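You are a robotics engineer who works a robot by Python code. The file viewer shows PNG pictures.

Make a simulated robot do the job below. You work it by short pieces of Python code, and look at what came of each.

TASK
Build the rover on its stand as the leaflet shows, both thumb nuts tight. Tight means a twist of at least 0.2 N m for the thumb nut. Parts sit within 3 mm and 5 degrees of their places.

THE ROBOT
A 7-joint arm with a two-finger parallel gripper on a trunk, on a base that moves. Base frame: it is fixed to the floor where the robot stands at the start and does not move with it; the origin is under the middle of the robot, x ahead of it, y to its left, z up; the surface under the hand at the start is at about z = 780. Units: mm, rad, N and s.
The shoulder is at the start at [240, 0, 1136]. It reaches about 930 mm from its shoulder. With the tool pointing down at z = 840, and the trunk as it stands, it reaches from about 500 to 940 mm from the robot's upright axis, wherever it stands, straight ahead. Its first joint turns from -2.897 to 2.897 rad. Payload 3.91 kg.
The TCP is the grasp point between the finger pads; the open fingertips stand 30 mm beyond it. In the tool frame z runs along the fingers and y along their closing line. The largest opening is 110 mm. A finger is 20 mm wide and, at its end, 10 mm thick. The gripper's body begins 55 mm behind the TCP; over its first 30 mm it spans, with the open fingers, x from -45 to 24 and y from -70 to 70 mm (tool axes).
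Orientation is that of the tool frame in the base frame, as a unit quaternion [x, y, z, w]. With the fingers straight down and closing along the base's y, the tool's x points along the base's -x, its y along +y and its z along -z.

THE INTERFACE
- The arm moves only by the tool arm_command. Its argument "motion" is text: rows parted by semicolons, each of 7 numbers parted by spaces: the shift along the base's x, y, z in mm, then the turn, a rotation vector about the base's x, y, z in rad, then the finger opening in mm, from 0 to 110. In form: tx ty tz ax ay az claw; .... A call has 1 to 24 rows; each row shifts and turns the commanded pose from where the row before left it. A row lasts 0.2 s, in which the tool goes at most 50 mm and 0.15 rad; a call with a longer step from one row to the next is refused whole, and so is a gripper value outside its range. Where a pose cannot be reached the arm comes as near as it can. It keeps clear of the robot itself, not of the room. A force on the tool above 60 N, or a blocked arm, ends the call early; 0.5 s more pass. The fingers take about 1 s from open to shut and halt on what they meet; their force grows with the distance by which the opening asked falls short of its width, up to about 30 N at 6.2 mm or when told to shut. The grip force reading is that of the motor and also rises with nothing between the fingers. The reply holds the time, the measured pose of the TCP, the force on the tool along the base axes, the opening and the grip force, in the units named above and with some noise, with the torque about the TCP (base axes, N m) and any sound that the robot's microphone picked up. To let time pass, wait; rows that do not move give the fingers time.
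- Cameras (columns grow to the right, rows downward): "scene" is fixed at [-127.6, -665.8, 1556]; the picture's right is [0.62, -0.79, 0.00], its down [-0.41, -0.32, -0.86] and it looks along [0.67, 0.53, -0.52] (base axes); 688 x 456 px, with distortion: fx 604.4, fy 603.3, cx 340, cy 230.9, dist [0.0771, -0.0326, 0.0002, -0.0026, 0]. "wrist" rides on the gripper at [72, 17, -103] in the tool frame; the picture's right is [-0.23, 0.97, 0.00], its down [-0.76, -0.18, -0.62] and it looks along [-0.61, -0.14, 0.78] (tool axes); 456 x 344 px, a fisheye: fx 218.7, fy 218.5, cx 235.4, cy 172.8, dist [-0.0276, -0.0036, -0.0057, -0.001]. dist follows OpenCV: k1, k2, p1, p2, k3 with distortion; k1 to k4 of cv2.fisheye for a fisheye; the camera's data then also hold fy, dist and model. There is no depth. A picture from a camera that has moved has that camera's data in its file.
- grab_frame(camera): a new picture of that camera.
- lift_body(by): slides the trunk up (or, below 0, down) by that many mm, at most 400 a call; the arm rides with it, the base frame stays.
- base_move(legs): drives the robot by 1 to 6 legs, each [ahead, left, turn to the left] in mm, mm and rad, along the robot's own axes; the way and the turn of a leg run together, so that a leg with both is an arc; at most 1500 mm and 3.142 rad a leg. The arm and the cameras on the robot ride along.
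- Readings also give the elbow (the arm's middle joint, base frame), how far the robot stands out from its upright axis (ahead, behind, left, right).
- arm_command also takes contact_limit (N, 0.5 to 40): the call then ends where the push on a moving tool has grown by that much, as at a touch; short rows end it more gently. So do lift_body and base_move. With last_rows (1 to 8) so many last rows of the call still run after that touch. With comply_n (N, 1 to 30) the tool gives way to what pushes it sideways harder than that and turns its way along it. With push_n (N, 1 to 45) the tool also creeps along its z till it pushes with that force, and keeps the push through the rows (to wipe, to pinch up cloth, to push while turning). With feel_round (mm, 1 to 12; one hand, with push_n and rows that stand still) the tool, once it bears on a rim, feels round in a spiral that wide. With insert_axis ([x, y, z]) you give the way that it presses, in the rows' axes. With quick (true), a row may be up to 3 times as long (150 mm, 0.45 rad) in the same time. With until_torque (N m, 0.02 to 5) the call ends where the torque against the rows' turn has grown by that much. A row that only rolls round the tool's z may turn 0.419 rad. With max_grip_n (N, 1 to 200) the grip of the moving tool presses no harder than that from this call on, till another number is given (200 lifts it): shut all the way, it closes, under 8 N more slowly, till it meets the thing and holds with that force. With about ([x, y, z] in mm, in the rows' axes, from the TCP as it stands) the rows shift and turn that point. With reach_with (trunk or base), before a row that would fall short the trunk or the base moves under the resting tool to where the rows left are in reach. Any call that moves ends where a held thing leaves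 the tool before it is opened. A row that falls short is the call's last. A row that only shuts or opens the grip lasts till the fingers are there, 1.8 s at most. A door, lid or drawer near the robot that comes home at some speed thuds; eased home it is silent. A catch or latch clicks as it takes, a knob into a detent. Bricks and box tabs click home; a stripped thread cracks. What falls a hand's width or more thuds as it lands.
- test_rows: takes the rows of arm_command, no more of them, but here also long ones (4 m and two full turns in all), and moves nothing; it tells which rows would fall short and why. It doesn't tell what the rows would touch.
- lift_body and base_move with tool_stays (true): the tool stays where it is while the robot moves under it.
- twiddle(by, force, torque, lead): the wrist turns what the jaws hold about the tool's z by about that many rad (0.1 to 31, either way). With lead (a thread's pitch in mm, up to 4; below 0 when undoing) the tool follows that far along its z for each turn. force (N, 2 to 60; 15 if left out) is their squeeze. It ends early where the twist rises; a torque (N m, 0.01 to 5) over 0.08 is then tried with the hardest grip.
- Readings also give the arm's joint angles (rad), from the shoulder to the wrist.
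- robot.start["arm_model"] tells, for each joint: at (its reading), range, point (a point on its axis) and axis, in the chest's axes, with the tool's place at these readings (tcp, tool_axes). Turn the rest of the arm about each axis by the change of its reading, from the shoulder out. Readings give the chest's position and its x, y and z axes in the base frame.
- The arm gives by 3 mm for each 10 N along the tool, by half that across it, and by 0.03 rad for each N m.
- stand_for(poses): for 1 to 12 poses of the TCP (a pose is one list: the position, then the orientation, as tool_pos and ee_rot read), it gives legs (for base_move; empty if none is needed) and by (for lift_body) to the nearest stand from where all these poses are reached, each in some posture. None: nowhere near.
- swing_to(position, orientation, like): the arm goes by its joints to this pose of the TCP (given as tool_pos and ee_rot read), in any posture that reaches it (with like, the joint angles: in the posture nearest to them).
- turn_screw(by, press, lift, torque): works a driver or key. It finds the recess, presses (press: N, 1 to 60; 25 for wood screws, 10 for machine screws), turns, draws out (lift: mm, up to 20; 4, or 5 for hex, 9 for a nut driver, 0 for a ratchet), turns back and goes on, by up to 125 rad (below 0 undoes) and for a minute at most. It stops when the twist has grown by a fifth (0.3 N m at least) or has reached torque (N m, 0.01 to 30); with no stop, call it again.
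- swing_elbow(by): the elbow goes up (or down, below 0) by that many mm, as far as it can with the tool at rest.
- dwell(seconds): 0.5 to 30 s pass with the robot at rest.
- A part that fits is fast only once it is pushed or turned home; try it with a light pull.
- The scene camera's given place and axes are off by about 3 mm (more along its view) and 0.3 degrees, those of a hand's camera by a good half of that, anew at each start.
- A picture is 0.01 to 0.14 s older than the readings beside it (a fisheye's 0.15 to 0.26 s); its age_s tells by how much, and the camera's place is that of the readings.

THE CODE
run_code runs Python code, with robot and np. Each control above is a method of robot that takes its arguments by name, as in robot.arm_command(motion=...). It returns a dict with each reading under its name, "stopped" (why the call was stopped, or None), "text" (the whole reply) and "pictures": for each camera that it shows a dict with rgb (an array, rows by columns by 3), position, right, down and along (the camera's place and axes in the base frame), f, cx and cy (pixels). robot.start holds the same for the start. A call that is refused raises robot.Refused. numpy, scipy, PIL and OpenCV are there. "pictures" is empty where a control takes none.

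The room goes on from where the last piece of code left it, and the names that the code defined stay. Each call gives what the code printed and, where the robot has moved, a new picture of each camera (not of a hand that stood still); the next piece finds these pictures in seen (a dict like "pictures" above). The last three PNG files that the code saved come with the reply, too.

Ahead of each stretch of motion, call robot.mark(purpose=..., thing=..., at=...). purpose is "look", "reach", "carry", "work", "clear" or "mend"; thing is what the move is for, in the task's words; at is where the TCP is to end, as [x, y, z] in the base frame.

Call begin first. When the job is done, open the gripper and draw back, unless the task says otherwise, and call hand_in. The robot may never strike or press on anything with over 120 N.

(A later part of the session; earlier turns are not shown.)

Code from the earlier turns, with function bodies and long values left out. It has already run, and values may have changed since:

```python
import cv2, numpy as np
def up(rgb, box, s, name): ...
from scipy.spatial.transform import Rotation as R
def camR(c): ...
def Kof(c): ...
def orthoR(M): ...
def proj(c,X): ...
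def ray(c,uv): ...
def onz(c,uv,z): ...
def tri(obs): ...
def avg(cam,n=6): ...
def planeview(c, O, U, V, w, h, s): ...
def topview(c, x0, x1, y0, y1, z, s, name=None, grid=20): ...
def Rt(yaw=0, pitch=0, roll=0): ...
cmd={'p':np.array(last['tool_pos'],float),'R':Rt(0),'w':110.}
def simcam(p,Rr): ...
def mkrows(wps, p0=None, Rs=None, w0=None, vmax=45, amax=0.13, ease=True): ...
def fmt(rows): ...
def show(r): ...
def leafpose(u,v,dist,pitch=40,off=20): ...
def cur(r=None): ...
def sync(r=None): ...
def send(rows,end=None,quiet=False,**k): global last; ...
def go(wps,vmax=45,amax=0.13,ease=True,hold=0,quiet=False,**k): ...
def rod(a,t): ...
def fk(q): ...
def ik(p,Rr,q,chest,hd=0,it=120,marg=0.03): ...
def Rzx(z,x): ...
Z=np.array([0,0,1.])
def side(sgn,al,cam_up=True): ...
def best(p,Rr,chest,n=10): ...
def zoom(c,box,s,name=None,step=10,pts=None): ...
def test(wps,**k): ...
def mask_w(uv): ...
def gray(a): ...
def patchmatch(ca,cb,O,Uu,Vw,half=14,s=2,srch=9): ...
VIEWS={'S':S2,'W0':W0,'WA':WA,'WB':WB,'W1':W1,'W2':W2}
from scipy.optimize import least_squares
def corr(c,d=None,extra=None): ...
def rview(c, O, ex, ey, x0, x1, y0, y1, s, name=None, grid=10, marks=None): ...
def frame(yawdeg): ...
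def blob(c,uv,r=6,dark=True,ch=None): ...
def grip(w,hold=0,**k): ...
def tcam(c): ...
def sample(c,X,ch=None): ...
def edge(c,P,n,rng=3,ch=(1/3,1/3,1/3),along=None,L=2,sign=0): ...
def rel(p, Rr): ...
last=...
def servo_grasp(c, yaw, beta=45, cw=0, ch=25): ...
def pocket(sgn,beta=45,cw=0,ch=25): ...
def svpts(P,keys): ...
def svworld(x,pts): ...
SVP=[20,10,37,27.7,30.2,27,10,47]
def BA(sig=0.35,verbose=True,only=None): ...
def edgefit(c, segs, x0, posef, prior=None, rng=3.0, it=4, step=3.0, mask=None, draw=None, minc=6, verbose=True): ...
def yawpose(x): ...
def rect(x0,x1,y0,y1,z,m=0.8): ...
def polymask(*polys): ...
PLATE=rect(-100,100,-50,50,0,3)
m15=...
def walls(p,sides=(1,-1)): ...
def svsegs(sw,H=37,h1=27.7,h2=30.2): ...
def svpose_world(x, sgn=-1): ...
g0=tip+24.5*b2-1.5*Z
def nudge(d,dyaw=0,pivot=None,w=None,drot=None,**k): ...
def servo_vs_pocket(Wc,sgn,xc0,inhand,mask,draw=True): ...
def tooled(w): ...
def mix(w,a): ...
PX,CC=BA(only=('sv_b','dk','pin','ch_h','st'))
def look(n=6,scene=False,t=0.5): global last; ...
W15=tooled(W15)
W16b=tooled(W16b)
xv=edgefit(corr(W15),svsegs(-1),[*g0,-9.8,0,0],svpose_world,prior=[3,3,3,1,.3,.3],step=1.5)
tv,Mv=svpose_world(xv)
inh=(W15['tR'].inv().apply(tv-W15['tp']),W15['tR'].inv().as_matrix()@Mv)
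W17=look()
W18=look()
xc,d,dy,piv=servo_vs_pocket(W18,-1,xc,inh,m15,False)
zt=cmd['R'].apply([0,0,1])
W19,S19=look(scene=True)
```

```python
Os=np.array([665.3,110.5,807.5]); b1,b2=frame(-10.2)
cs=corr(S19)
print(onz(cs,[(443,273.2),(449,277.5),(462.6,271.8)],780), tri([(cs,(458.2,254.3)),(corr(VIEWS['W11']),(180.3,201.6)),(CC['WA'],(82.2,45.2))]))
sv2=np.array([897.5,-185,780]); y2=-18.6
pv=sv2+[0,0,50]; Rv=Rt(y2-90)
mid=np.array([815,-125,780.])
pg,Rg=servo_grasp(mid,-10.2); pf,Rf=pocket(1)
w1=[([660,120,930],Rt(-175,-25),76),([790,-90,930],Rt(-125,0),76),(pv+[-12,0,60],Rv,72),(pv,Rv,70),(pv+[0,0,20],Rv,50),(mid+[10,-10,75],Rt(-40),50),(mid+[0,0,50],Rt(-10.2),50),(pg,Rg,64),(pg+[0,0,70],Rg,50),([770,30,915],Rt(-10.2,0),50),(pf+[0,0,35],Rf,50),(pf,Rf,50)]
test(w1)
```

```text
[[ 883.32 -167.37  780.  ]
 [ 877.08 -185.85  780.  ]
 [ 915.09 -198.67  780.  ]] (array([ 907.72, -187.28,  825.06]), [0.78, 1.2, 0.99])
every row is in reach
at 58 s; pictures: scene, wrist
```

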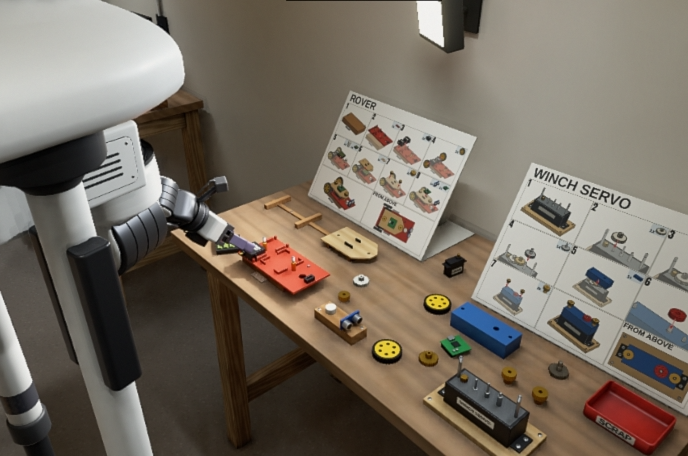

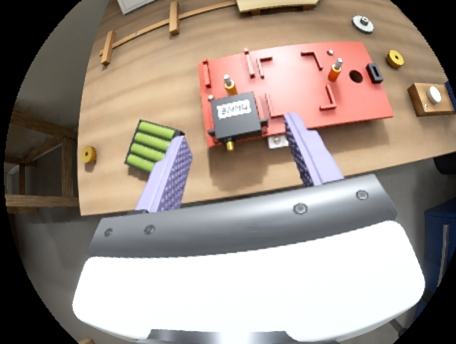

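```python
sv2=np.array([898.5,-184,780]); pv=sv2+[0,0,50]
robot.mark(purpose='reach',thing='servo',at=[float(v) for v in pv])
go([([660,120,925],Rt(-175,-28),72),([800,-100,925],Rt(-122,0),72),(pv+[-6,2,52],Rv,72)],vmax=42)
W20,S20=look(scene=True)
x2g=np.array([*sv2,np.radians(y2)])
kk=['b++','b-+','b+-','b--','t++','t-+','t--','t+-','v++','v+-','v-+','v--','sh']
zoom(W20,(170,60,300,170),9,'a.png',10,proj(corr(W20),svworld(x2g,svpts(SVP,kk))));
zoom(S20,(370,110,530,300),6,'b.png',10);
```

```text
t 61.1 pos [891.9, -183.5, 881.9] rot [0.812, 0.584, -0.001, -0.001] F [-0.8, -0.7, 0.6] T [-0.01, 0.0, 0.02] w 71.9 g 0.0 | stopped: None
   > joints allow a turn about the tool's z of: [1.745, -4.189]
look at [891.7, -183.1, 882.0] [0.813, 0.582, 0.0, -0.001] F [1.3, -0.6, 0.1] T [0.0, -0.01, -0.01] w 71.9 cmd-err [-0.8 -1.1  0. ] [ 0.09  0.07 -0.2 ] elbow [601.9, 27.7, 1132.3]
at 62 s; pictures: scene, wrist, a.png, b.png
```

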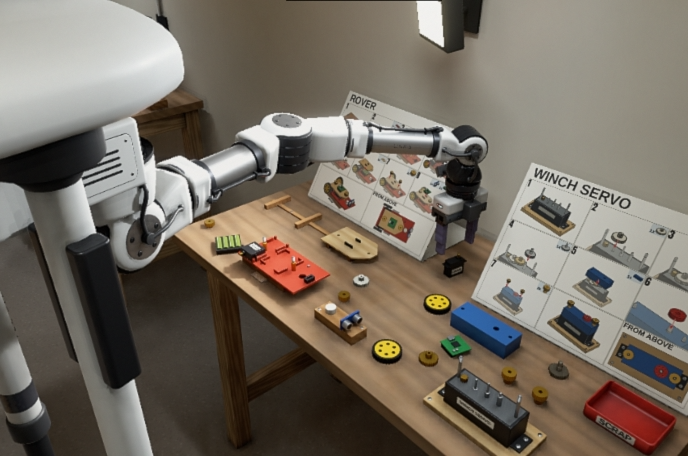

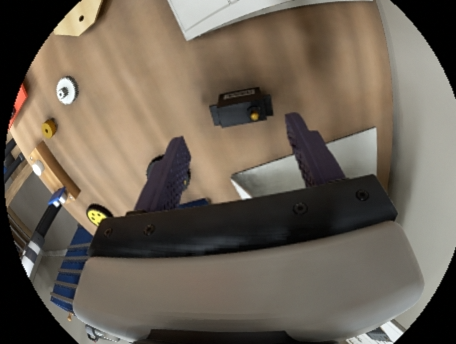

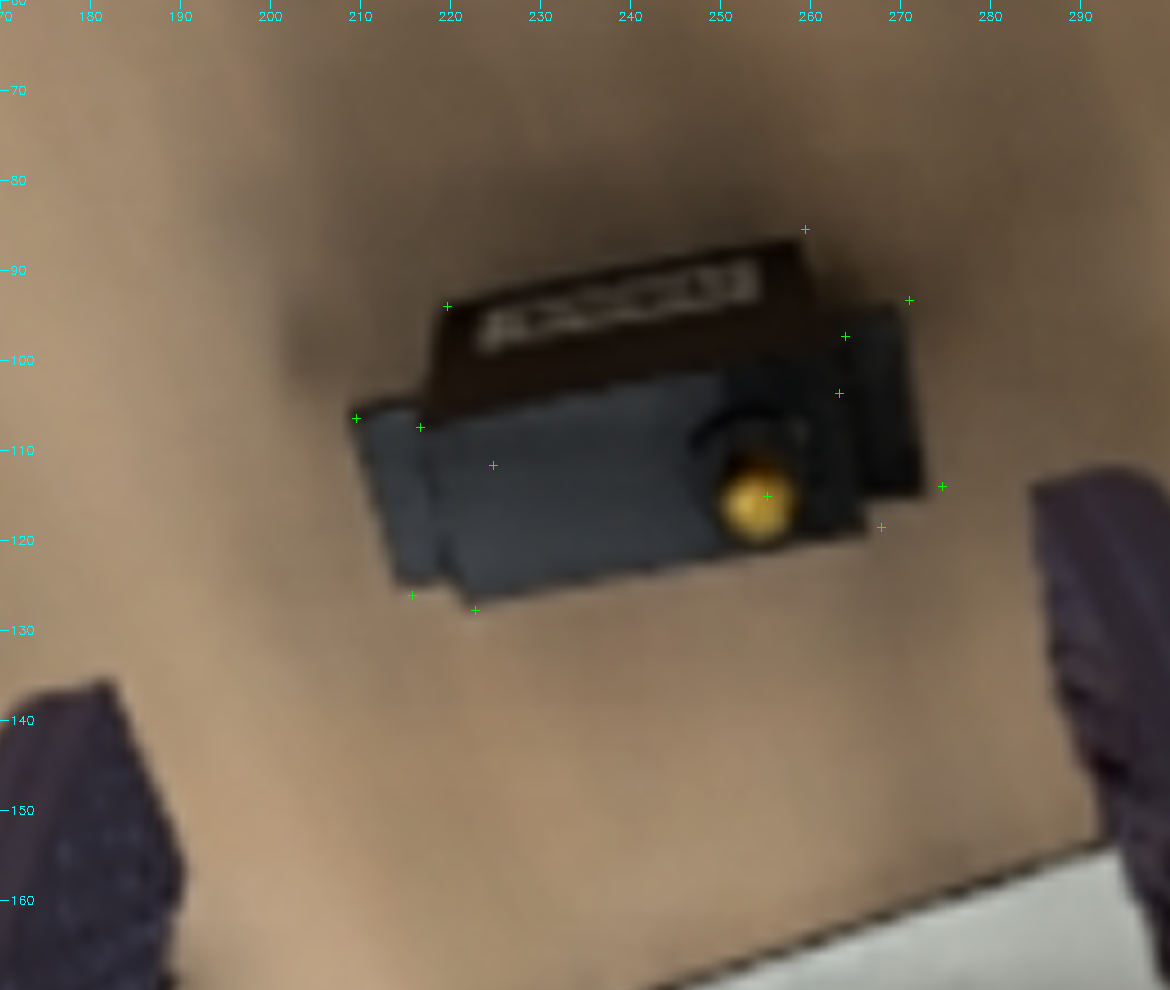

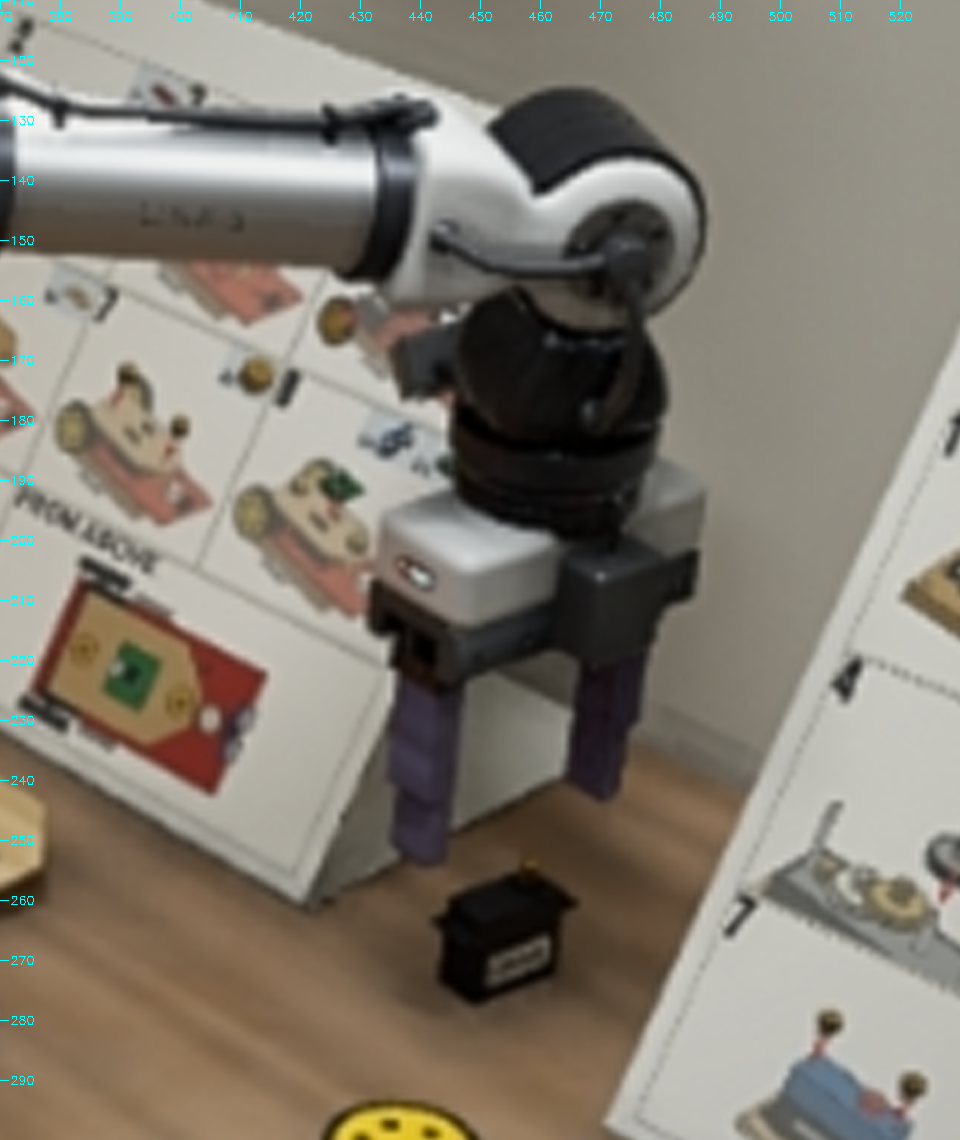

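```python
SVQ=[19.7,9.8,36.8,27.9,30.2,26.8,10.2,47.5]
def fitsv(w,o,x0,zfix=780):
    c=corr(w); s=least_squares(lambda x:np.r_[(proj(c,svworld(x[:4],svpts(SVQ,o.keys())))-np.array(list(o.values()))).ravel(),(x[2]-zfix)*.5],x0)
    print('servo',s.x[:3],np.degrees(s.x[3]),s.fun.round(1)); return s.x
x2g=fitsv(W20,{'b+-':(258.6,86.7),'b--':(218.7,94.2),'v-+':(214.2,125.2),'v--':(208.8,105.8),'t-+':(222,127.1),'t++':(266.4,119.4),'v++':(272.8,115.2),'sh':(254.2,116.1)},x2g)
y2=np.degrees(x2g[3]); pv=np.r_[x2g[:2],831.0]; Rv=Rt(y2-90)
pc,Rc=rel(pv,Rv)
go([(pc+[0,0,22],Rc,68),(pc,Rc,66)],vmax=12,contact_limit=5)
grip(42)
print(cur()[0]-pv)
```

```text
servo [ 897.42 -183.87  779.74] -20.501563589065277 [ 0.  -0.2  0.5 -0.4  0.1  0.2  0.   0.2 -0.5  0.1 -0.3  0.   0.2 -0.   0.1 -0.1 -0.1]
t 64.3 pos [897.2, -183.6, 830.6] rot [0.82, 0.572, 0.0, 0.003] F [0.1, -0.4, -0.3] T [-0.02, 0.02, 0.01] w 66.1 g 0.1 | stopped: None
   > joints allow a turn about the tool's z of: [1.745, -4.189]
t 65.1 pos [897.2, -183.6, 830.7] rot [0.82, 0.572, 0.0, 0.003] F [-0.3, -0.7, -0.6] T [-0.01, -0.01, -0.02] w 52.7 g 29.7 | stopped: None
   > mean force: [0.31, -0.24, 0.07]
   > joints allow a turn about the tool's z of: [1.745, -4.189]
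[-0.22  0.27 -0.3 ]
at 65 s; pictures: scene, wrist
```

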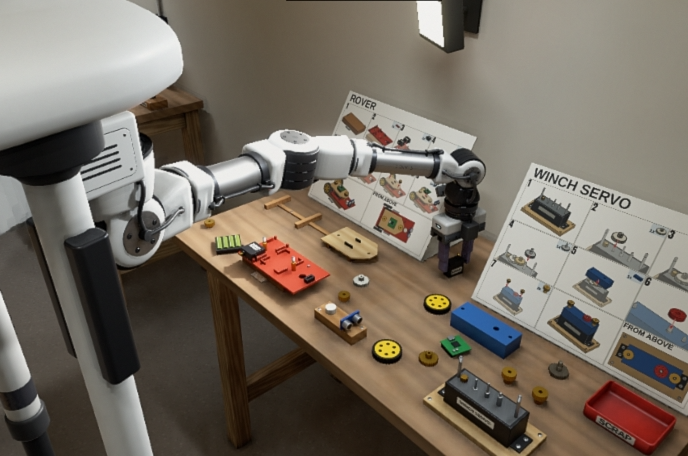

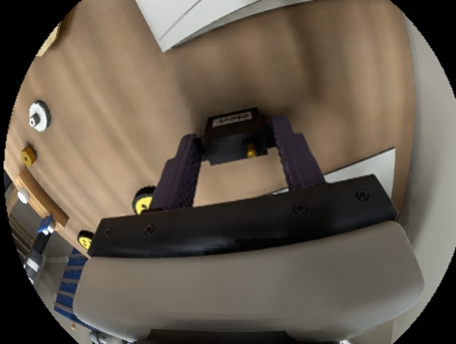

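```python
robot.mark(purpose='carry',thing='servo',at=[815,-125,831])
zc=cmd['p'][2]
go([(cmd['p']+[-8,3,22],Rt(y2-88),None),([850,-155,zc+28],Rt(-70),None),([815,-125,zc+12],Rt(-10.2),None),([815,-125,zc+4],None,None)],vmax=25,amax=0.14)
nudge([0,0,-7],vmax=1.5,ease=False,contact_limit=4)
print(last['joint angles'],last['elbow'])
```

```text
t 68.6 pos [814.2, -125.7, 833.7] rot [0.09, 0.996, 0.001, 0.001] F [-0.6, 0.1, -0.6] T [-0.01, -0.01, 0.0] w 52.7 g 29.9 | stopped: None
   > joints allow a turn about the tool's z of: [3.665, -2.269]
t 70.0 pos [815.2, -125.6, 830.1] rot [0.091, 0.996, 0.0, 0.001] F [-0.5, -0.1, 0.9] T [0.0, -0.01, 0.02] w 52.7 g 30.0 | stopped: stopped in row 5: the force on the tool changed by as much as was asked; the commanded pose now lies on the row's line, as far along as the tool got
   > joints allow a turn about the tool's z of: [3.665, -2.269]
   > stopped in row 5: the force on the tool changed by as much as was asked; the commanded pose now lies on the row's line, as far along as the tool got
[-0.469, 1.538, 1.81, 1.393, -1.58, -1.33, -0.745] [576.6, 132.0, 1120.1]
at 70 s; pictures: scene, wrist
```

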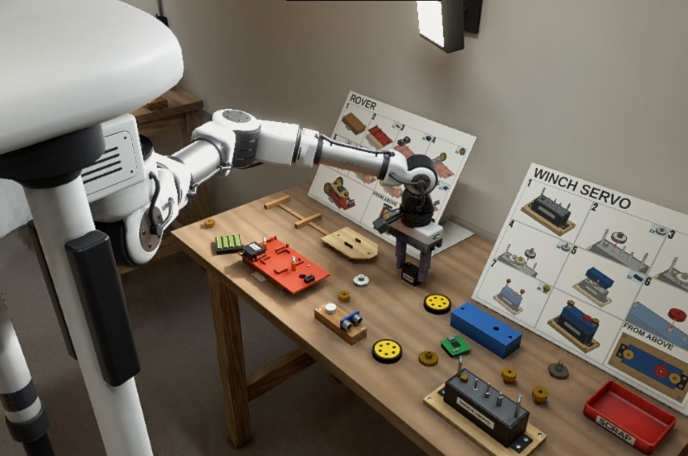

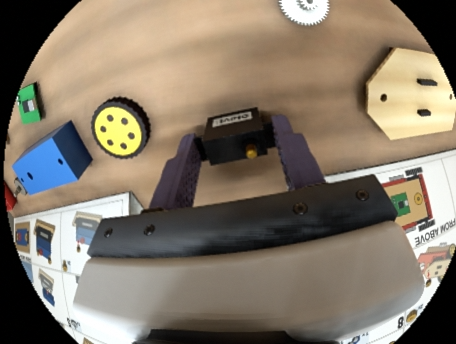

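```python
mid=np.r_[cur()[0][:2],779.7]; ym=-10.4
pg,Rg=servo_grasp(mid,ym,45,0,24.5)
robot.mark(purpose='reach',thing='servo',at=[float(v) for v in pg])
grip(66)
wp=[servo_grasp(mid,ym,b,0,21+3.5*b/45) for b in (15,30,45)]
go([(p,Rr,66) for p,Rr in wp],vmax=10,amax=0.1)
W21=look()
x2g=np.r_[mid,np.radians(ym+90)]
kk=['b+-','b--','t+-','t--','u+-','u--','sh']
zoom(W21,(175,85,305,195),10,'a.png',10,proj(corr(W21),svworld(x2g,svpts(SVQ,kk))));
```

```text
t 70.8 pos [815.2, -125.5, 830.0] rot [0.091, 0.996, 0.0, 0.001] F [-0.3, 0.0, 0.2] T [-0.06, -0.01, -0.01] w 65.7 g 0.1 | stopped: None
   > mean force: [0.06, 0.15, 0.13]
   > joints allow a turn about the tool's z of: [3.665, -2.269]
t 73.0 pos [793.3, -122.5, 827.0] rot [0.082, 0.921, -0.033, 0.379] F [0.0, -0.1, 0.1] T [0.01, 0.01, 0.0] w 65.7 g 0.0 | stopped: None
   > joints allow a turn about the tool's z of: [5.236, -2.793]
look at [793.4, -122.3, 826.6] [0.083, 0.921, -0.034, 0.378] F [0.1, 1.0, 0.2] T [0.01, -0.03, 0.02] w 65.7 cmd-err [-0.94 -0.53  1.19] [0.07 0.36 0.1 ] elbow [526.0, 219.9, 1095.3]
at 74 s; pictures: scene, wrist, a.png
```

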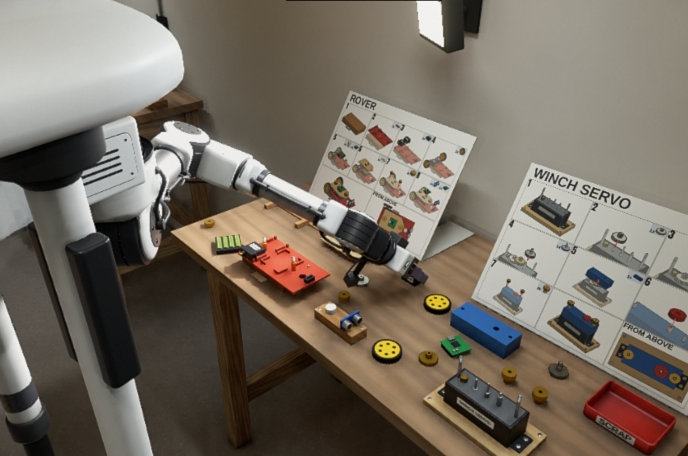

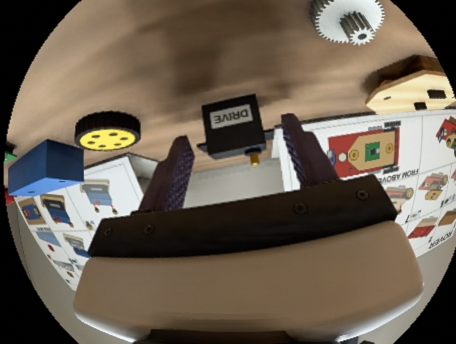

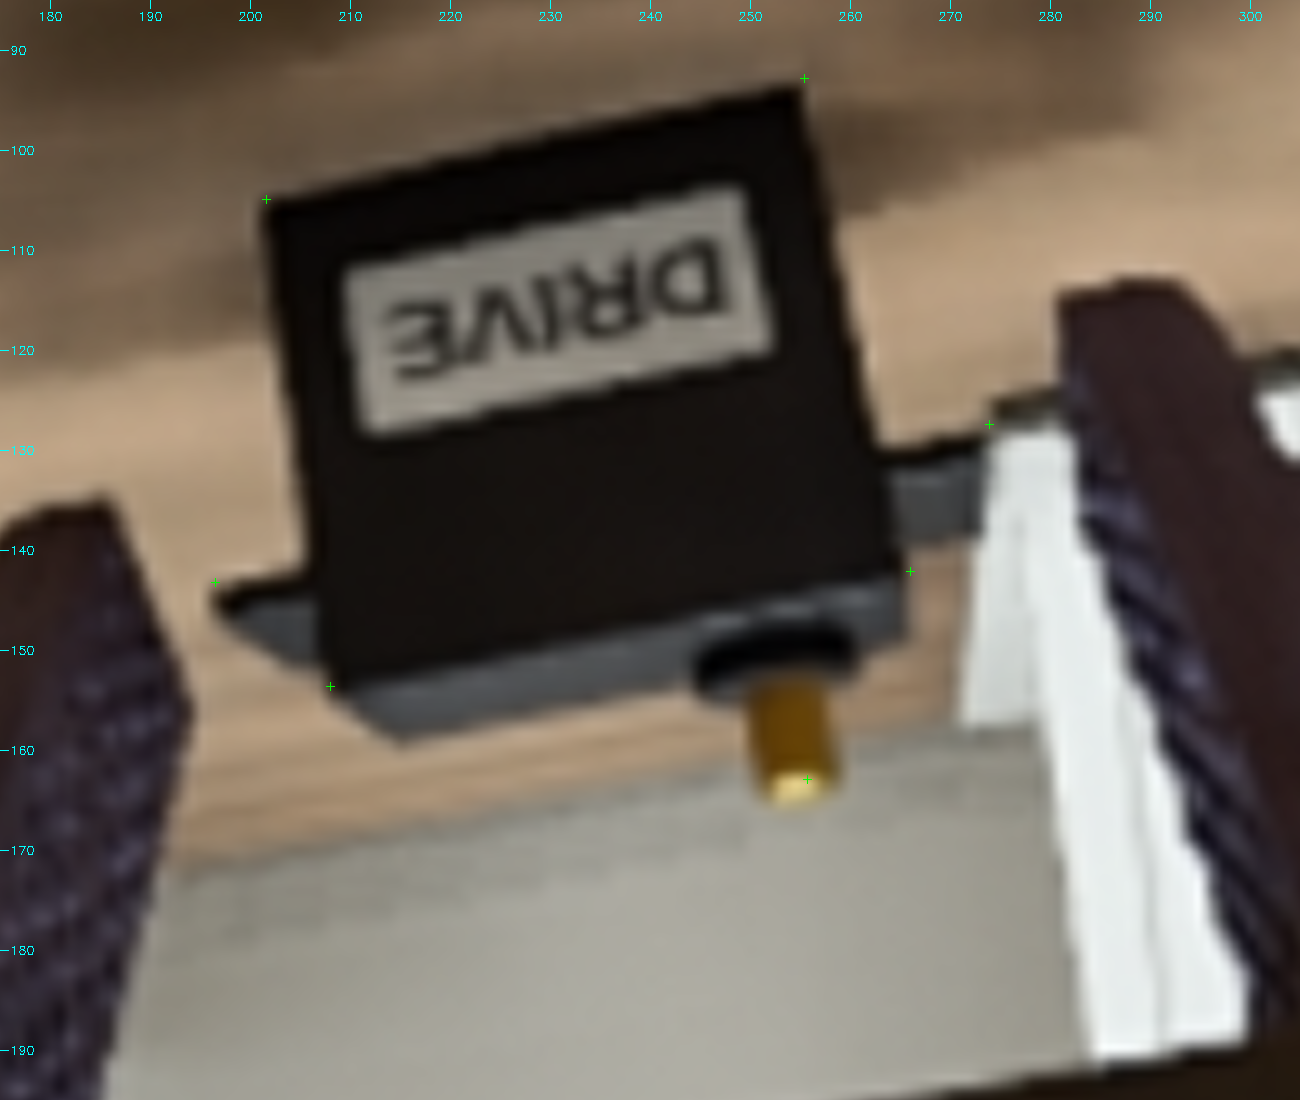

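```python
go([(cmd['p']+[0.8,0,-1.0],None,61)],quiet=True)
grip(42)
tRg=cur()[1]
pf,Rf=pocket(1,cw=2.5,ch=24.8)
robot.mark(purpose='carry',thing='servo',at=[float(v) for v in pf])
p0=cmd['p']
wps=[(p0+[-3,0,40],Rt(-10.3,42),None),([785,-50,905],Rt(-10.3,15),None),([755,90,905],Rt(-10.2,-28),None),(pf+[0,0,26],Rf,None)]
test(wps+[(pf,None,None)])
```

```text
t 75.2 pos [794.2, -122.9, 825.9] rot [0.083, 0.921, -0.033, 0.378] F [-0.5, 0.5, 0.2] T [0.03, 0.0, -0.01] w 52.8 g 29.8 | stopped: None
   > mean force: [0.22, 0.07, -0.27]
   > joints allow a turn about the tool's z of: [5.236, -2.793]
every row is in reach
at 75 s; pictures: scene, wrist
```

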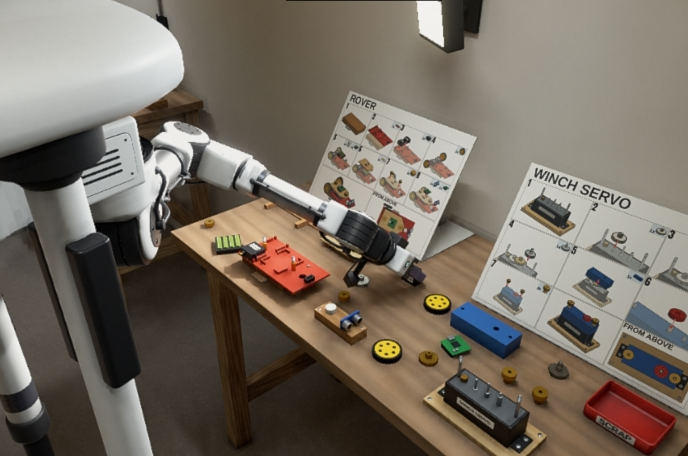

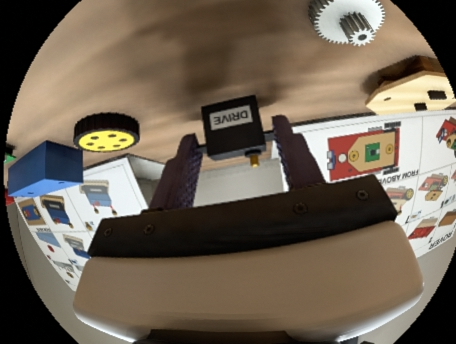

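```python
go(wps,vmax=35,amax=0.12)
W22,S22=look(scene=True)
print(last['joint angles'])
zoom(W22,(20,0,340,215),4.5,'a.png',10);
```

```text
t 78.7 pos [734.8, 166.7, 868.2] rot [0.083, 0.919, 0.036, -0.383] F [-0.8, -0.4, -0.1] T [0.01, -0.02, 0.01] w 52.8 g 30.2 | stopped: None
   > joints allow a turn about the tool's z of: [2.967, -2.967]
look at [734.8, 166.7, 868.0] [0.083, 0.919, 0.036, -0.383] F [-0.7, -0.4, -1.2] T [-0.02, -0.01, 0.02] w 52.8 cmd-err [-0.73  0.8   0.79] [ 0.19  0.23 -0.08] elbow [541.3, 195.5, 1139.4]
[-0.656, 1.632, 2.091, 1.009, -1.983, -1.958, -0.084]
at 79 s; pictures: scene, wrist, a.png
```

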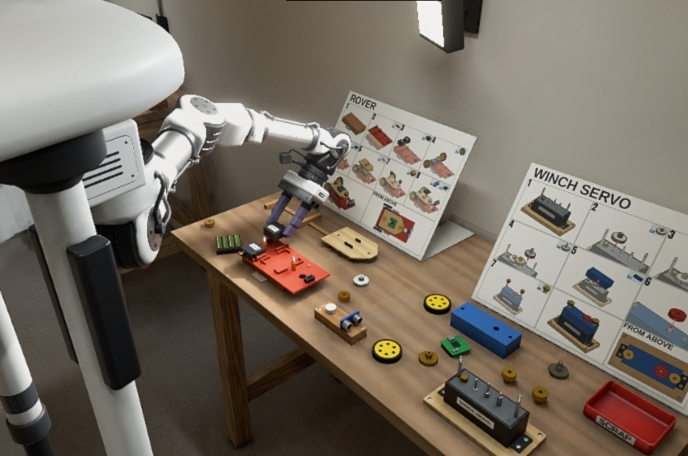

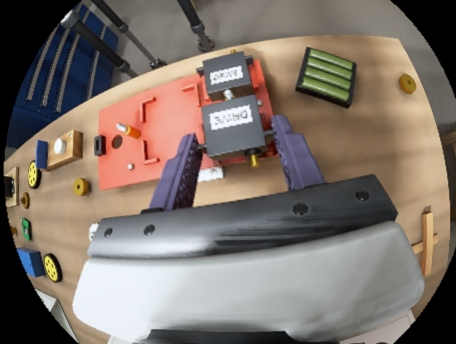

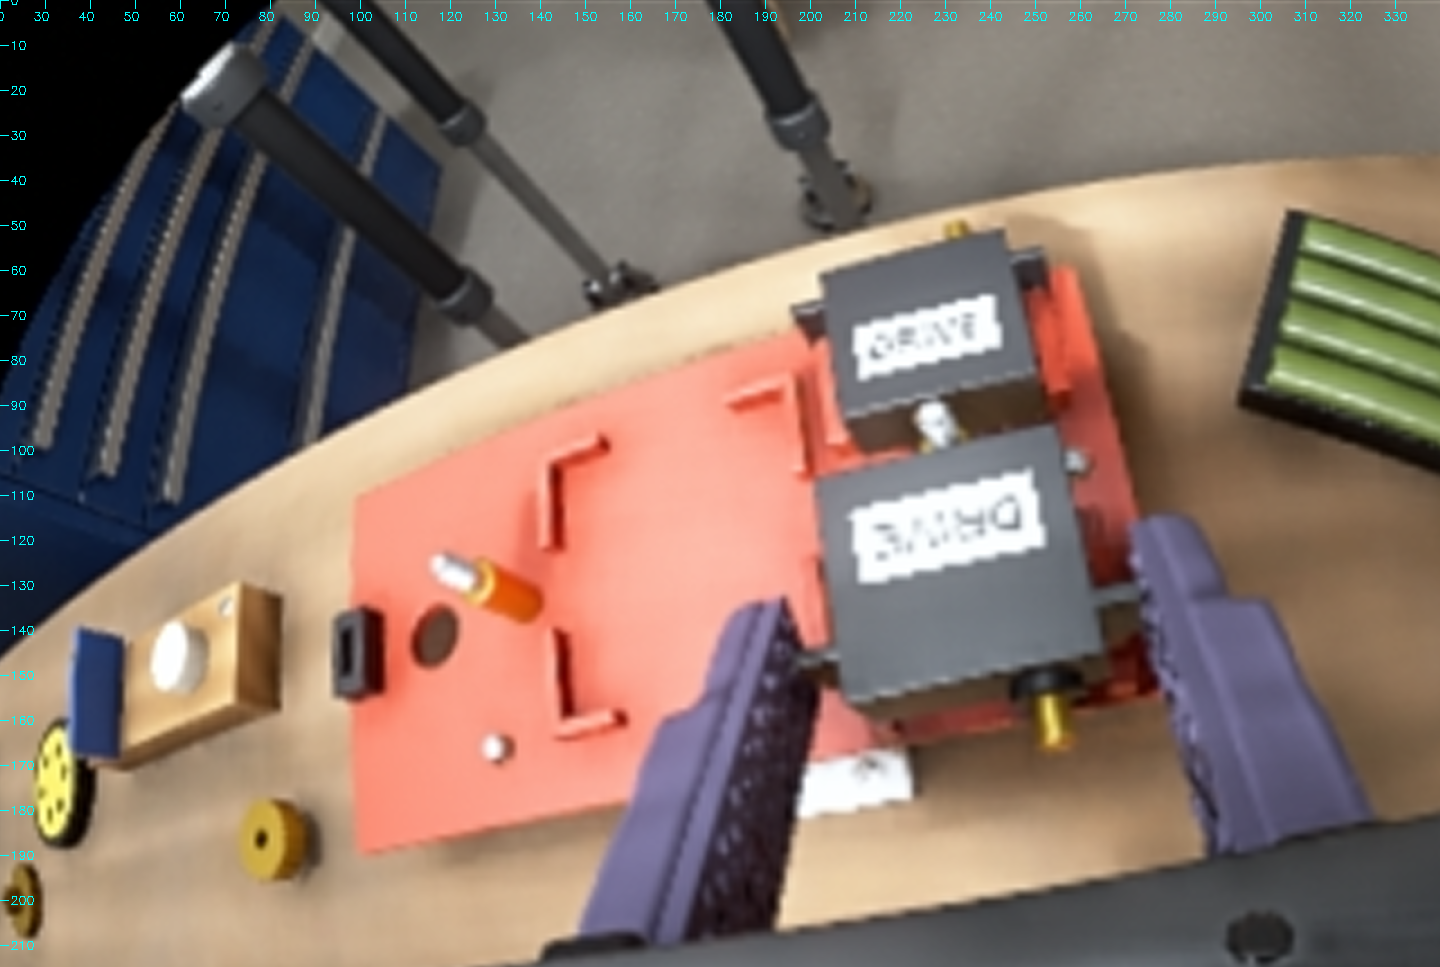

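```python
import inspect
GAM=[1.6]
_ef=edgefit
def edgefit(c,*a,**k):
    c=dict(c); c['rgb']=255*(c['rgb'].astype(np.float32)/255)**(GAM[0]/1.6)
    if k.get('draw'): c['rgb']=c['rgb'].round().astype(np.uint8)
    return _ef(c,*a,**k)
m22=polymask([(145,215),(178,135),(196,128),(198,104),(258,90),(264,118),(270,110),(290,110),(330,190),(280,200),(270,156),(235,165),(200,166),(196,215)],[(193,62),(245,45),(255,55),(255,90),(205,100),(195,80)])
m19=polymask([(280,110),(300,110),(345,185),(300,190)],[(205,128),(270,116),(272,135),(215,147)])
def svseg2(sw):
    S=svsegs(sw); return S[:3]+S[5:10]
for g in (1.6,1.0,0.7):
    GAM[0]=g
    for w,m in ((W19,m19),(W22,m22)):
        c=corr(w); xc=edgefit(c,PLATE,[665.5,110.5,807.5,-10.2],yawpose,mask=m,verbose=False); t,M=yawpose(xc)
        g0=t+M@[-66.9,-12.7,10]
        xv=edgefit(c,svseg2(-1),[*g0,xc[3],0,0],svpose_world,prior=[3,3,5,1,.01,.01],step=1.5,rng=2,verbose=False)
        print(g,xc,M.T@(xv[:3]-t),xv[3]-xc[3])
```

```text
1.6 [664.98 110.4  807.35 -10.12] [-66.18 -13.55  13.35] 0.31485034706368076
1.6 [664.86 110.66 809.03 -10.51] [-68.04  -9.68  14.35] 0.43973906987221767
1.0 [664.83 110.41 807.53 -10.14] [-66.12 -13.59  13.25] 0.3729404321522125
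1.0 [664.85 110.8  809.15 -10.47] [-67.78  -9.92  13.56] 0.4152124358046638
0.7 [664.75 110.44 807.62 -10.18] [-66.05 -13.67  13.35] 0.39511937465455205
0.7 [664.76 110.89 809.26 -10.35] [-66.46 -12.62   8.28] 0.040919170960449947
at 79 s; pictures: none, as the robot has not moved
```

```python
GAM[0]=1.3
def svsegs(sw,H=37.65,h1=28.2,h2=30.75,L=20.35):
    w=10*sw
    return [((-19,w,0),(19,w,0)),((L,w,1),(L,w,h1-1)),((-L,w,1),(-L,w,h1-1)),((L,w,h2+2),(L,w,H-1)),((-L,w,h2+4),(-L,w,H-1)),((-19,w,H),(2,w,H)),((21.5,w,h1),(26,w,h1)),((-21.5,w,h1),(-26,w,h1)),((21.5,w,h2),(26,w,h2)),((-21.5,w,h2),(-26,w,h2))]
def servo_vs_pocket(Wc,sgn,xc0,inhand,mask,draw=True):
    c=corr(Wc); xc=edgefit(c,PLATE,xc0,yawpose,mask=mask,prior=[3,3,3,1],draw=((60,20,330,210),5,'a.png') if draw else None)
    tp,tR=Wc['tp'],Wc['tR']; t=tp+tR.apply(inhand[0]); Mo=tR.as_matrix()@inhand[1]
    def pf(x): return t+x[:3],R.from_euler('z',x[3],degrees=True).as_matrix()@Mo
    xv=edgefit(c,svseg2(sgn),[0,0,0,0],pf,prior=[1,1,.1,.5],step=1.5,rng=2,draw=((190,85,285,180),11,'b.png') if draw else None)
    tv,Mv=pf(xv); tc,Mc=yawpose(xc); loc=Mc.T@(tv+Mv@[0,0,29.45]-tc); L=Mc.T@Mv
    dyaw=np.degrees(np.arctan2(-L[1,0],-L[0,0]))
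    print('tab centre in chassis axes',loc,'want',(-66.9,sgn*41.7,10),'yaw',round(dyaw,2),'tilt of l,h',np.degrees(L[2,[0,2]]))
    return xc,Mc@(np.array([-66.9,sgn*41.7,10])-loc),-dyaw,tv+Mv@[0,0,29.45]
tp,tR=W22['tp'],W22['tR']; tip=tp+tR.apply([0,0,30]); g0=tip-25*b2-3.5*Z
xv=edgefit(corr(W22),svseg2(1),[*g0,-10.2,0,0],lambda x:svpose_world(x,1),prior=[3,3,3,1,.05,.05],step=1.5)
tv,Mv=svpose_world(xv,1); inh2=(tR.inv().apply(tv-tp),tR.inv().as_matrix()@Mv); print(inh2)
xc,d,dy,piv=servo_vs_pocket(W22,1,[665,110.6,808,-10.3],inh2,m22); print(d,dy)
```

```text
fit [689.3  174.12 845.44 -10.05   0.01   0.  ] n 85 med|e| 0.22 per edge [0.2, -0.2, 0.3, -0.2, -0.1, -0.6, 0.1, 0.0]
(array([16.42, -0.96, 48.62]), array([[ 0.  ,  0.71, -0.7 ],
       [ 1.  ,  0.  ,  0.01],
       [ 0.01, -0.7 , -0.71]]))
fit [664.88 110.72 809.04 -10.51] n 123 med|e| 0.18 per edge [-0.1, 0.1, -0.0, 0.1]
fit [-0.   -0.01 -0.    0.01] n 85 med|e| 0.23 per edge [0.2, -0.2, 0.3, -0.2, -0.1, -0.6, 0.1, 0.0]
tab centre in chassis axes [-67.02  41.9   36.4 ] want (-66.9, 41.7, 10) yaw 0.47 tilt of l,h [ 0.   -0.01]
[ -0.22  -0.08 -26.4 ] -0.46707966771060705
at 79 s; pictures: a.png, b.png
```

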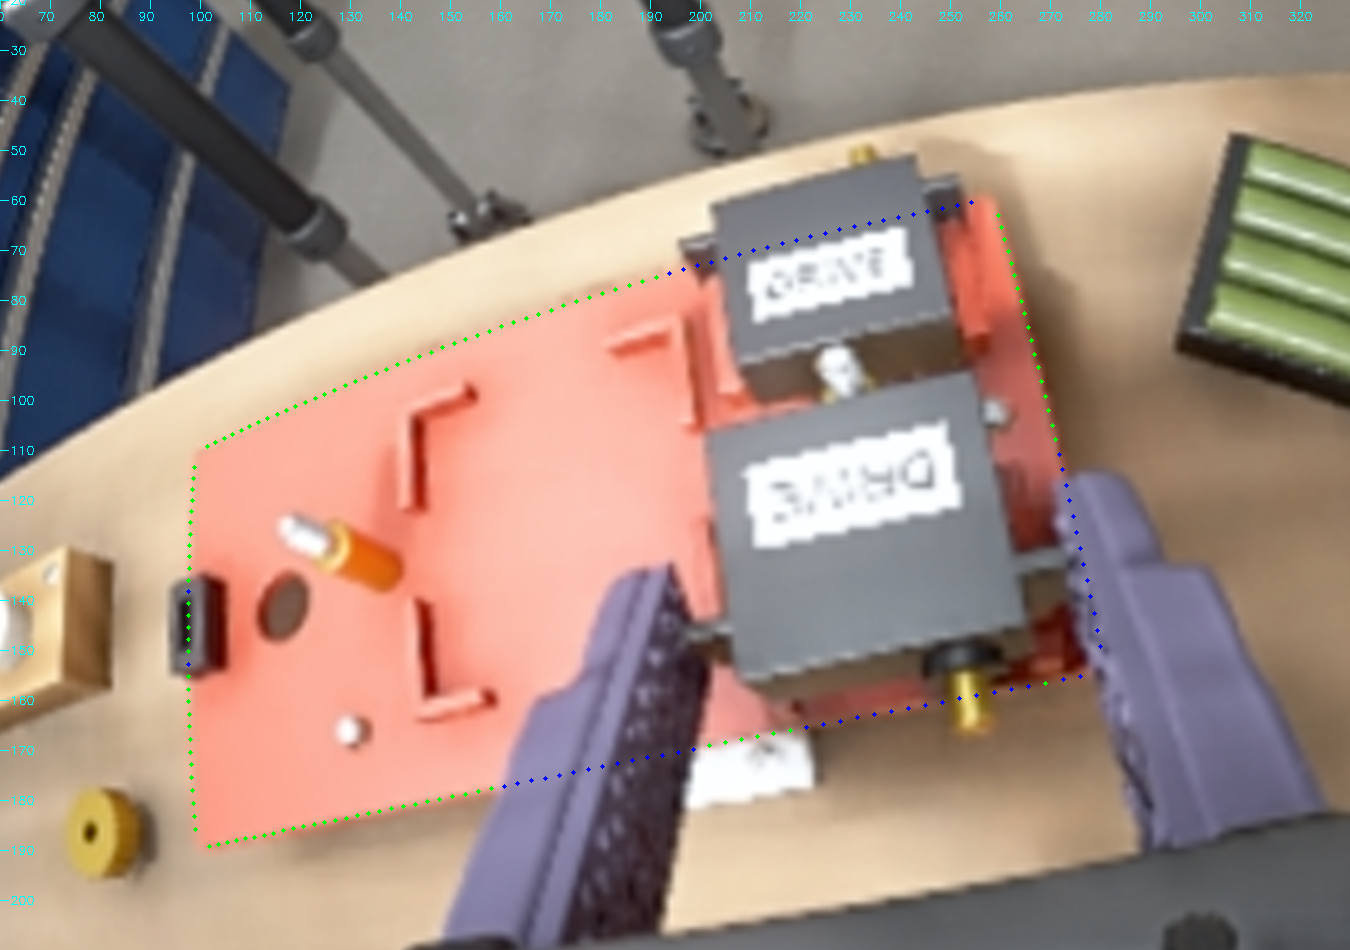

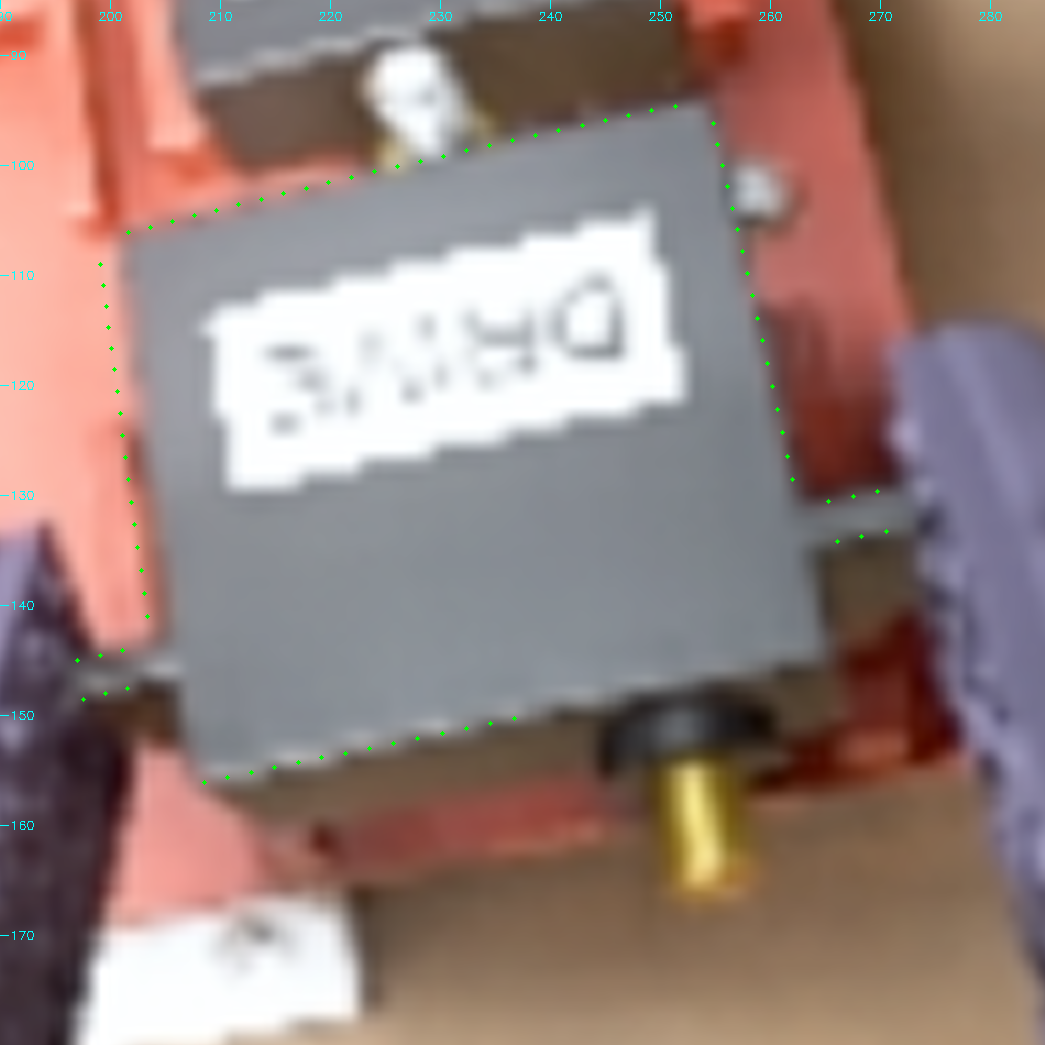

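```python
for v in (110,118,135):
    print(v); print(np.c_[np.arange(195,209),W22['rgb'][v,195:209]].T)
for v in (108,120):
    print(v); print(np.c_[np.arange(252,266),W22['rgb'][v,252:266]].T)
```

```text
110
[[195 196 197 198 199 200 201 202 203 204 205 206 207 208]
 [253 252 252 252 248 234 175 143 136 133 133 134 135 136]
 [168 165 163 163 163 163 128 120 128 131 133 134 136 138]
 [151 147 145 143 145 150 124 123 135 139 140 142 144 145]]
118
[[195 196 197 198 199 200 201 202 203 204 205 206 207 208]
 [252 252 252 252 252 248 230 174 144 141 140 142 142 140]
 [164 161 160 160 160 159 157 129 124 136 141 143 144 142]
 [146 143 142 142 142 143 145 125 127 143 148 151 151 149]]
135
[[195 196 197 198 199 200 201 202 203 204 205 206 207 208]
 [138 207 249 253 245 245 248 244 188 145 125 120 118 120]
 [ 79 131 162 162 147 145 150 150 108  93 103 117 120 123]
 [ 82 123 149 146 130 129 135 134  92  84 102 122 127 130]]
108
[[252 253 254 255 256 257 258 259 260 261 262 263 264 265]
 [117 118 116 117 117 109 112 148 163 167 169 172 173 175]
 [122 123 122 122 119  98  80  93  92  90  89  90  88  87]
 [130 131 130 130 125 102  79  87  85  83  83  84  81  80]]
120
[[252 253 254 255 256 257 258 259 260 261 262 263 264 265]
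 [184 116 108 109 108 106 107 110  92  79  89  96  98 101]
 [190 122 114 115 113 112 111 110  80  49  42  40  38  40]
 [196 129 121 122 121 119 118 116  83  49  38  34  32  34]]
at 79 s; pictures: none, as the robot has not moved
```

```python
tv,Mv=svpose_world(xv,1); c=corr(W22)
for k,(A,B) in enumerate(svseg2(1)): print(k,proj(c,np.array([A,B],float)@Mv.T+tv).round(1).tolist())
print(Mv)
```

```text
0 [[200.6, 106.4], [252.4, 94.4]]
1 [[254.6, 95.2], [262.2, 129.7]]
2 [[199.0, 108.0], [203.5, 142.1]]
3 [[207.5, 156.3], [237.9, 150.0]]
4 [[264.2, 130.7], [270.9, 129.5]]
5 [[202.1, 143.8], [196.0, 145.2]]
6 [[265.0, 134.3], [271.7, 133.1]]
7 [[202.6, 147.3], [196.5, 148.7]]
[[ 0.17  0.    0.98]
 [ 0.98 -0.   -0.17]
 [ 0.    1.   -0.  ]]
at 79 s; pictures: none, as the robot has not moved
```

```python
img=W22['rgb'].astype(np.float32)
us=np.arange(197,204,.5).astype(np.float32)
print(us); print(cv2.remap(img,us[None],np.full((1,len(us)),110,np.float32),cv2.INTER_CUBIC)[0].T.round())
print(cv2.remap(img,us[None],np.full((1,len(us)),110,np.float32),cv2.INTER_LINEAR)[0].T.round())
print(cv2.__version__)
x_=edgefit(c,svseg2(1),xv,lambda x:svpose_world(x,1),prior=[.001]*6,step=1.5,rng=2,it=1)
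x_=edgefit(c,svseg2(1),xv,lambda x:svpose_world(x,1),prior=[.001]*6,step=1.5,rng=3,it=1)
```

```text
[197.  197.5 198.  198.5 199.  199.5 200.  200.5 201.  201.5 202.  202.5 203.  203.5]
[[252. 252. 252. 251. 248. 246. 234. 206. 175. 154. 143. 137. 136. 134.]
 [163. 163. 163. 163. 163. 166. 163. 146. 128. 120. 120. 123. 128. 130.]
 [145. 144. 143. 143. 145. 150. 150. 138. 124. 120. 123. 129. 135. 138.]]
[[252. 252. 252. 250. 248. 241. 234. 204. 175. 159. 143. 140. 136. 134.]
 [163. 163. 163. 163. 163. 163. 163. 146. 128. 124. 120. 124. 128. 130.]
 [145. 144. 143. 144. 145. 148. 150. 137. 124. 124. 123. 129. 135. 137.]]
4.12.0
fit [689.3  174.12 845.44 -10.05   0.01   0.  ] n 85 med|e| 0.22 per edge [0.2, -0.2, 0.3, -0.2, -0.1, -0.6, 0.0, 0.0]
fit [689.3  174.12 845.44 -10.05   0.01   0.  ] n 85 med|e| 0.22 per edge [0.2, -0.2, 0.3, -0.2, -0.1, -0.6, 0.0, 0.0]
at 79 s; pictures: none, as the robot has not moved
```

```python
TAB2=np.array([16.34,0.1,48.56])+28.95*np.array([-0.70,0,-0.714])
def far_off(Wc,xc0,mask):
    xc=edgefit(corr(Wc),PLATE,xc0,yawpose,mask=mask,prior=[3,3,3,1],draw=((60,20,330,210),5,'a.png')); tc,Mc=yawpose(xc)
    pw=Wc['tp']+Wc['tR'].apply(TAB2); loc=Mc.T@(pw-tc); yv=Mc.T@Wc['tR'].apply([0,1,0]); dyaw=np.degrees(np.arctan2(-yv[1],-yv[0]))
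    print('tab',loc,'yaw',dyaw,'roll',np.degrees(yv[2])); return xc,Mc@(np.array([-67,42.25,12.4])-loc),-dyaw,pw
xc,d,dy,piv=far_off(W22,xc,m22); print(d,dy)
nudge([d[0],d[1],d[2]+12],dy,piv,vmax=7,hold=1)
W23=look(); print(last['joint angles'])
m23=polymask([(145,215),(178,135),(196,128),(198,104),(258,90),(264,118),(270,110),(290,110),(330,190),(280,200),(270,160),(235,166),(200,167),(196,215)],[(190,55),(245,35),(258,45),(260,90),(205,100),(190,80)])
xc,d,dy,piv=far_off(W23,xc,m23); print(d,dy)
```

```text
fit [664.89 110.72 809.05 -10.51] n 124 med|e| 0.17 per edge [-0.1, 0.1, -0.0, 0.1]
tab [-67.91  41.48  36.54] yaw 0.1282390353643937 roll 0.1484799601163482
[  0.59  -1.04 -24.14] -0.1282390353643937
t 80.1 pos [735.5, 164.7, 855.6] rot [0.083, 0.919, 0.036, -0.383] F [-0.9, 0.3, -0.4] T [-0.01, -0.02, -0.02] w 52.8 g 30.1 | stopped: None
   > joints allow a turn about the tool's z of: [2.967, -2.967]
look at [735.5, 164.6, 855.7] [0.084, 0.92, 0.037, -0.381] F [-1.0, 0.5, 0.8] T [0.02, -0.07, -0.03] w 52.8 cmd-err [-0.62 -0.22  0.62] [ 0.23 -0.03 -0.1 ] elbow [544.4, 193.7, 1133.0]
[-0.649, 1.609, 2.093, 0.991, -1.969, -1.95, -0.08]
fit [665.13 109.92 808.29 -10.3 ] n 120 med|e| 0.12 per edge [-0.1, 0.1, -0.1, 0.1]
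tab [-66.64  42.51  24.91] yaw -0.23118074130302985 roll 0.23331168054079854
[ -0.19   0.4  -12.51] 0.23118074130302985
at 81 s; pictures: scene, wrist, a.png
```

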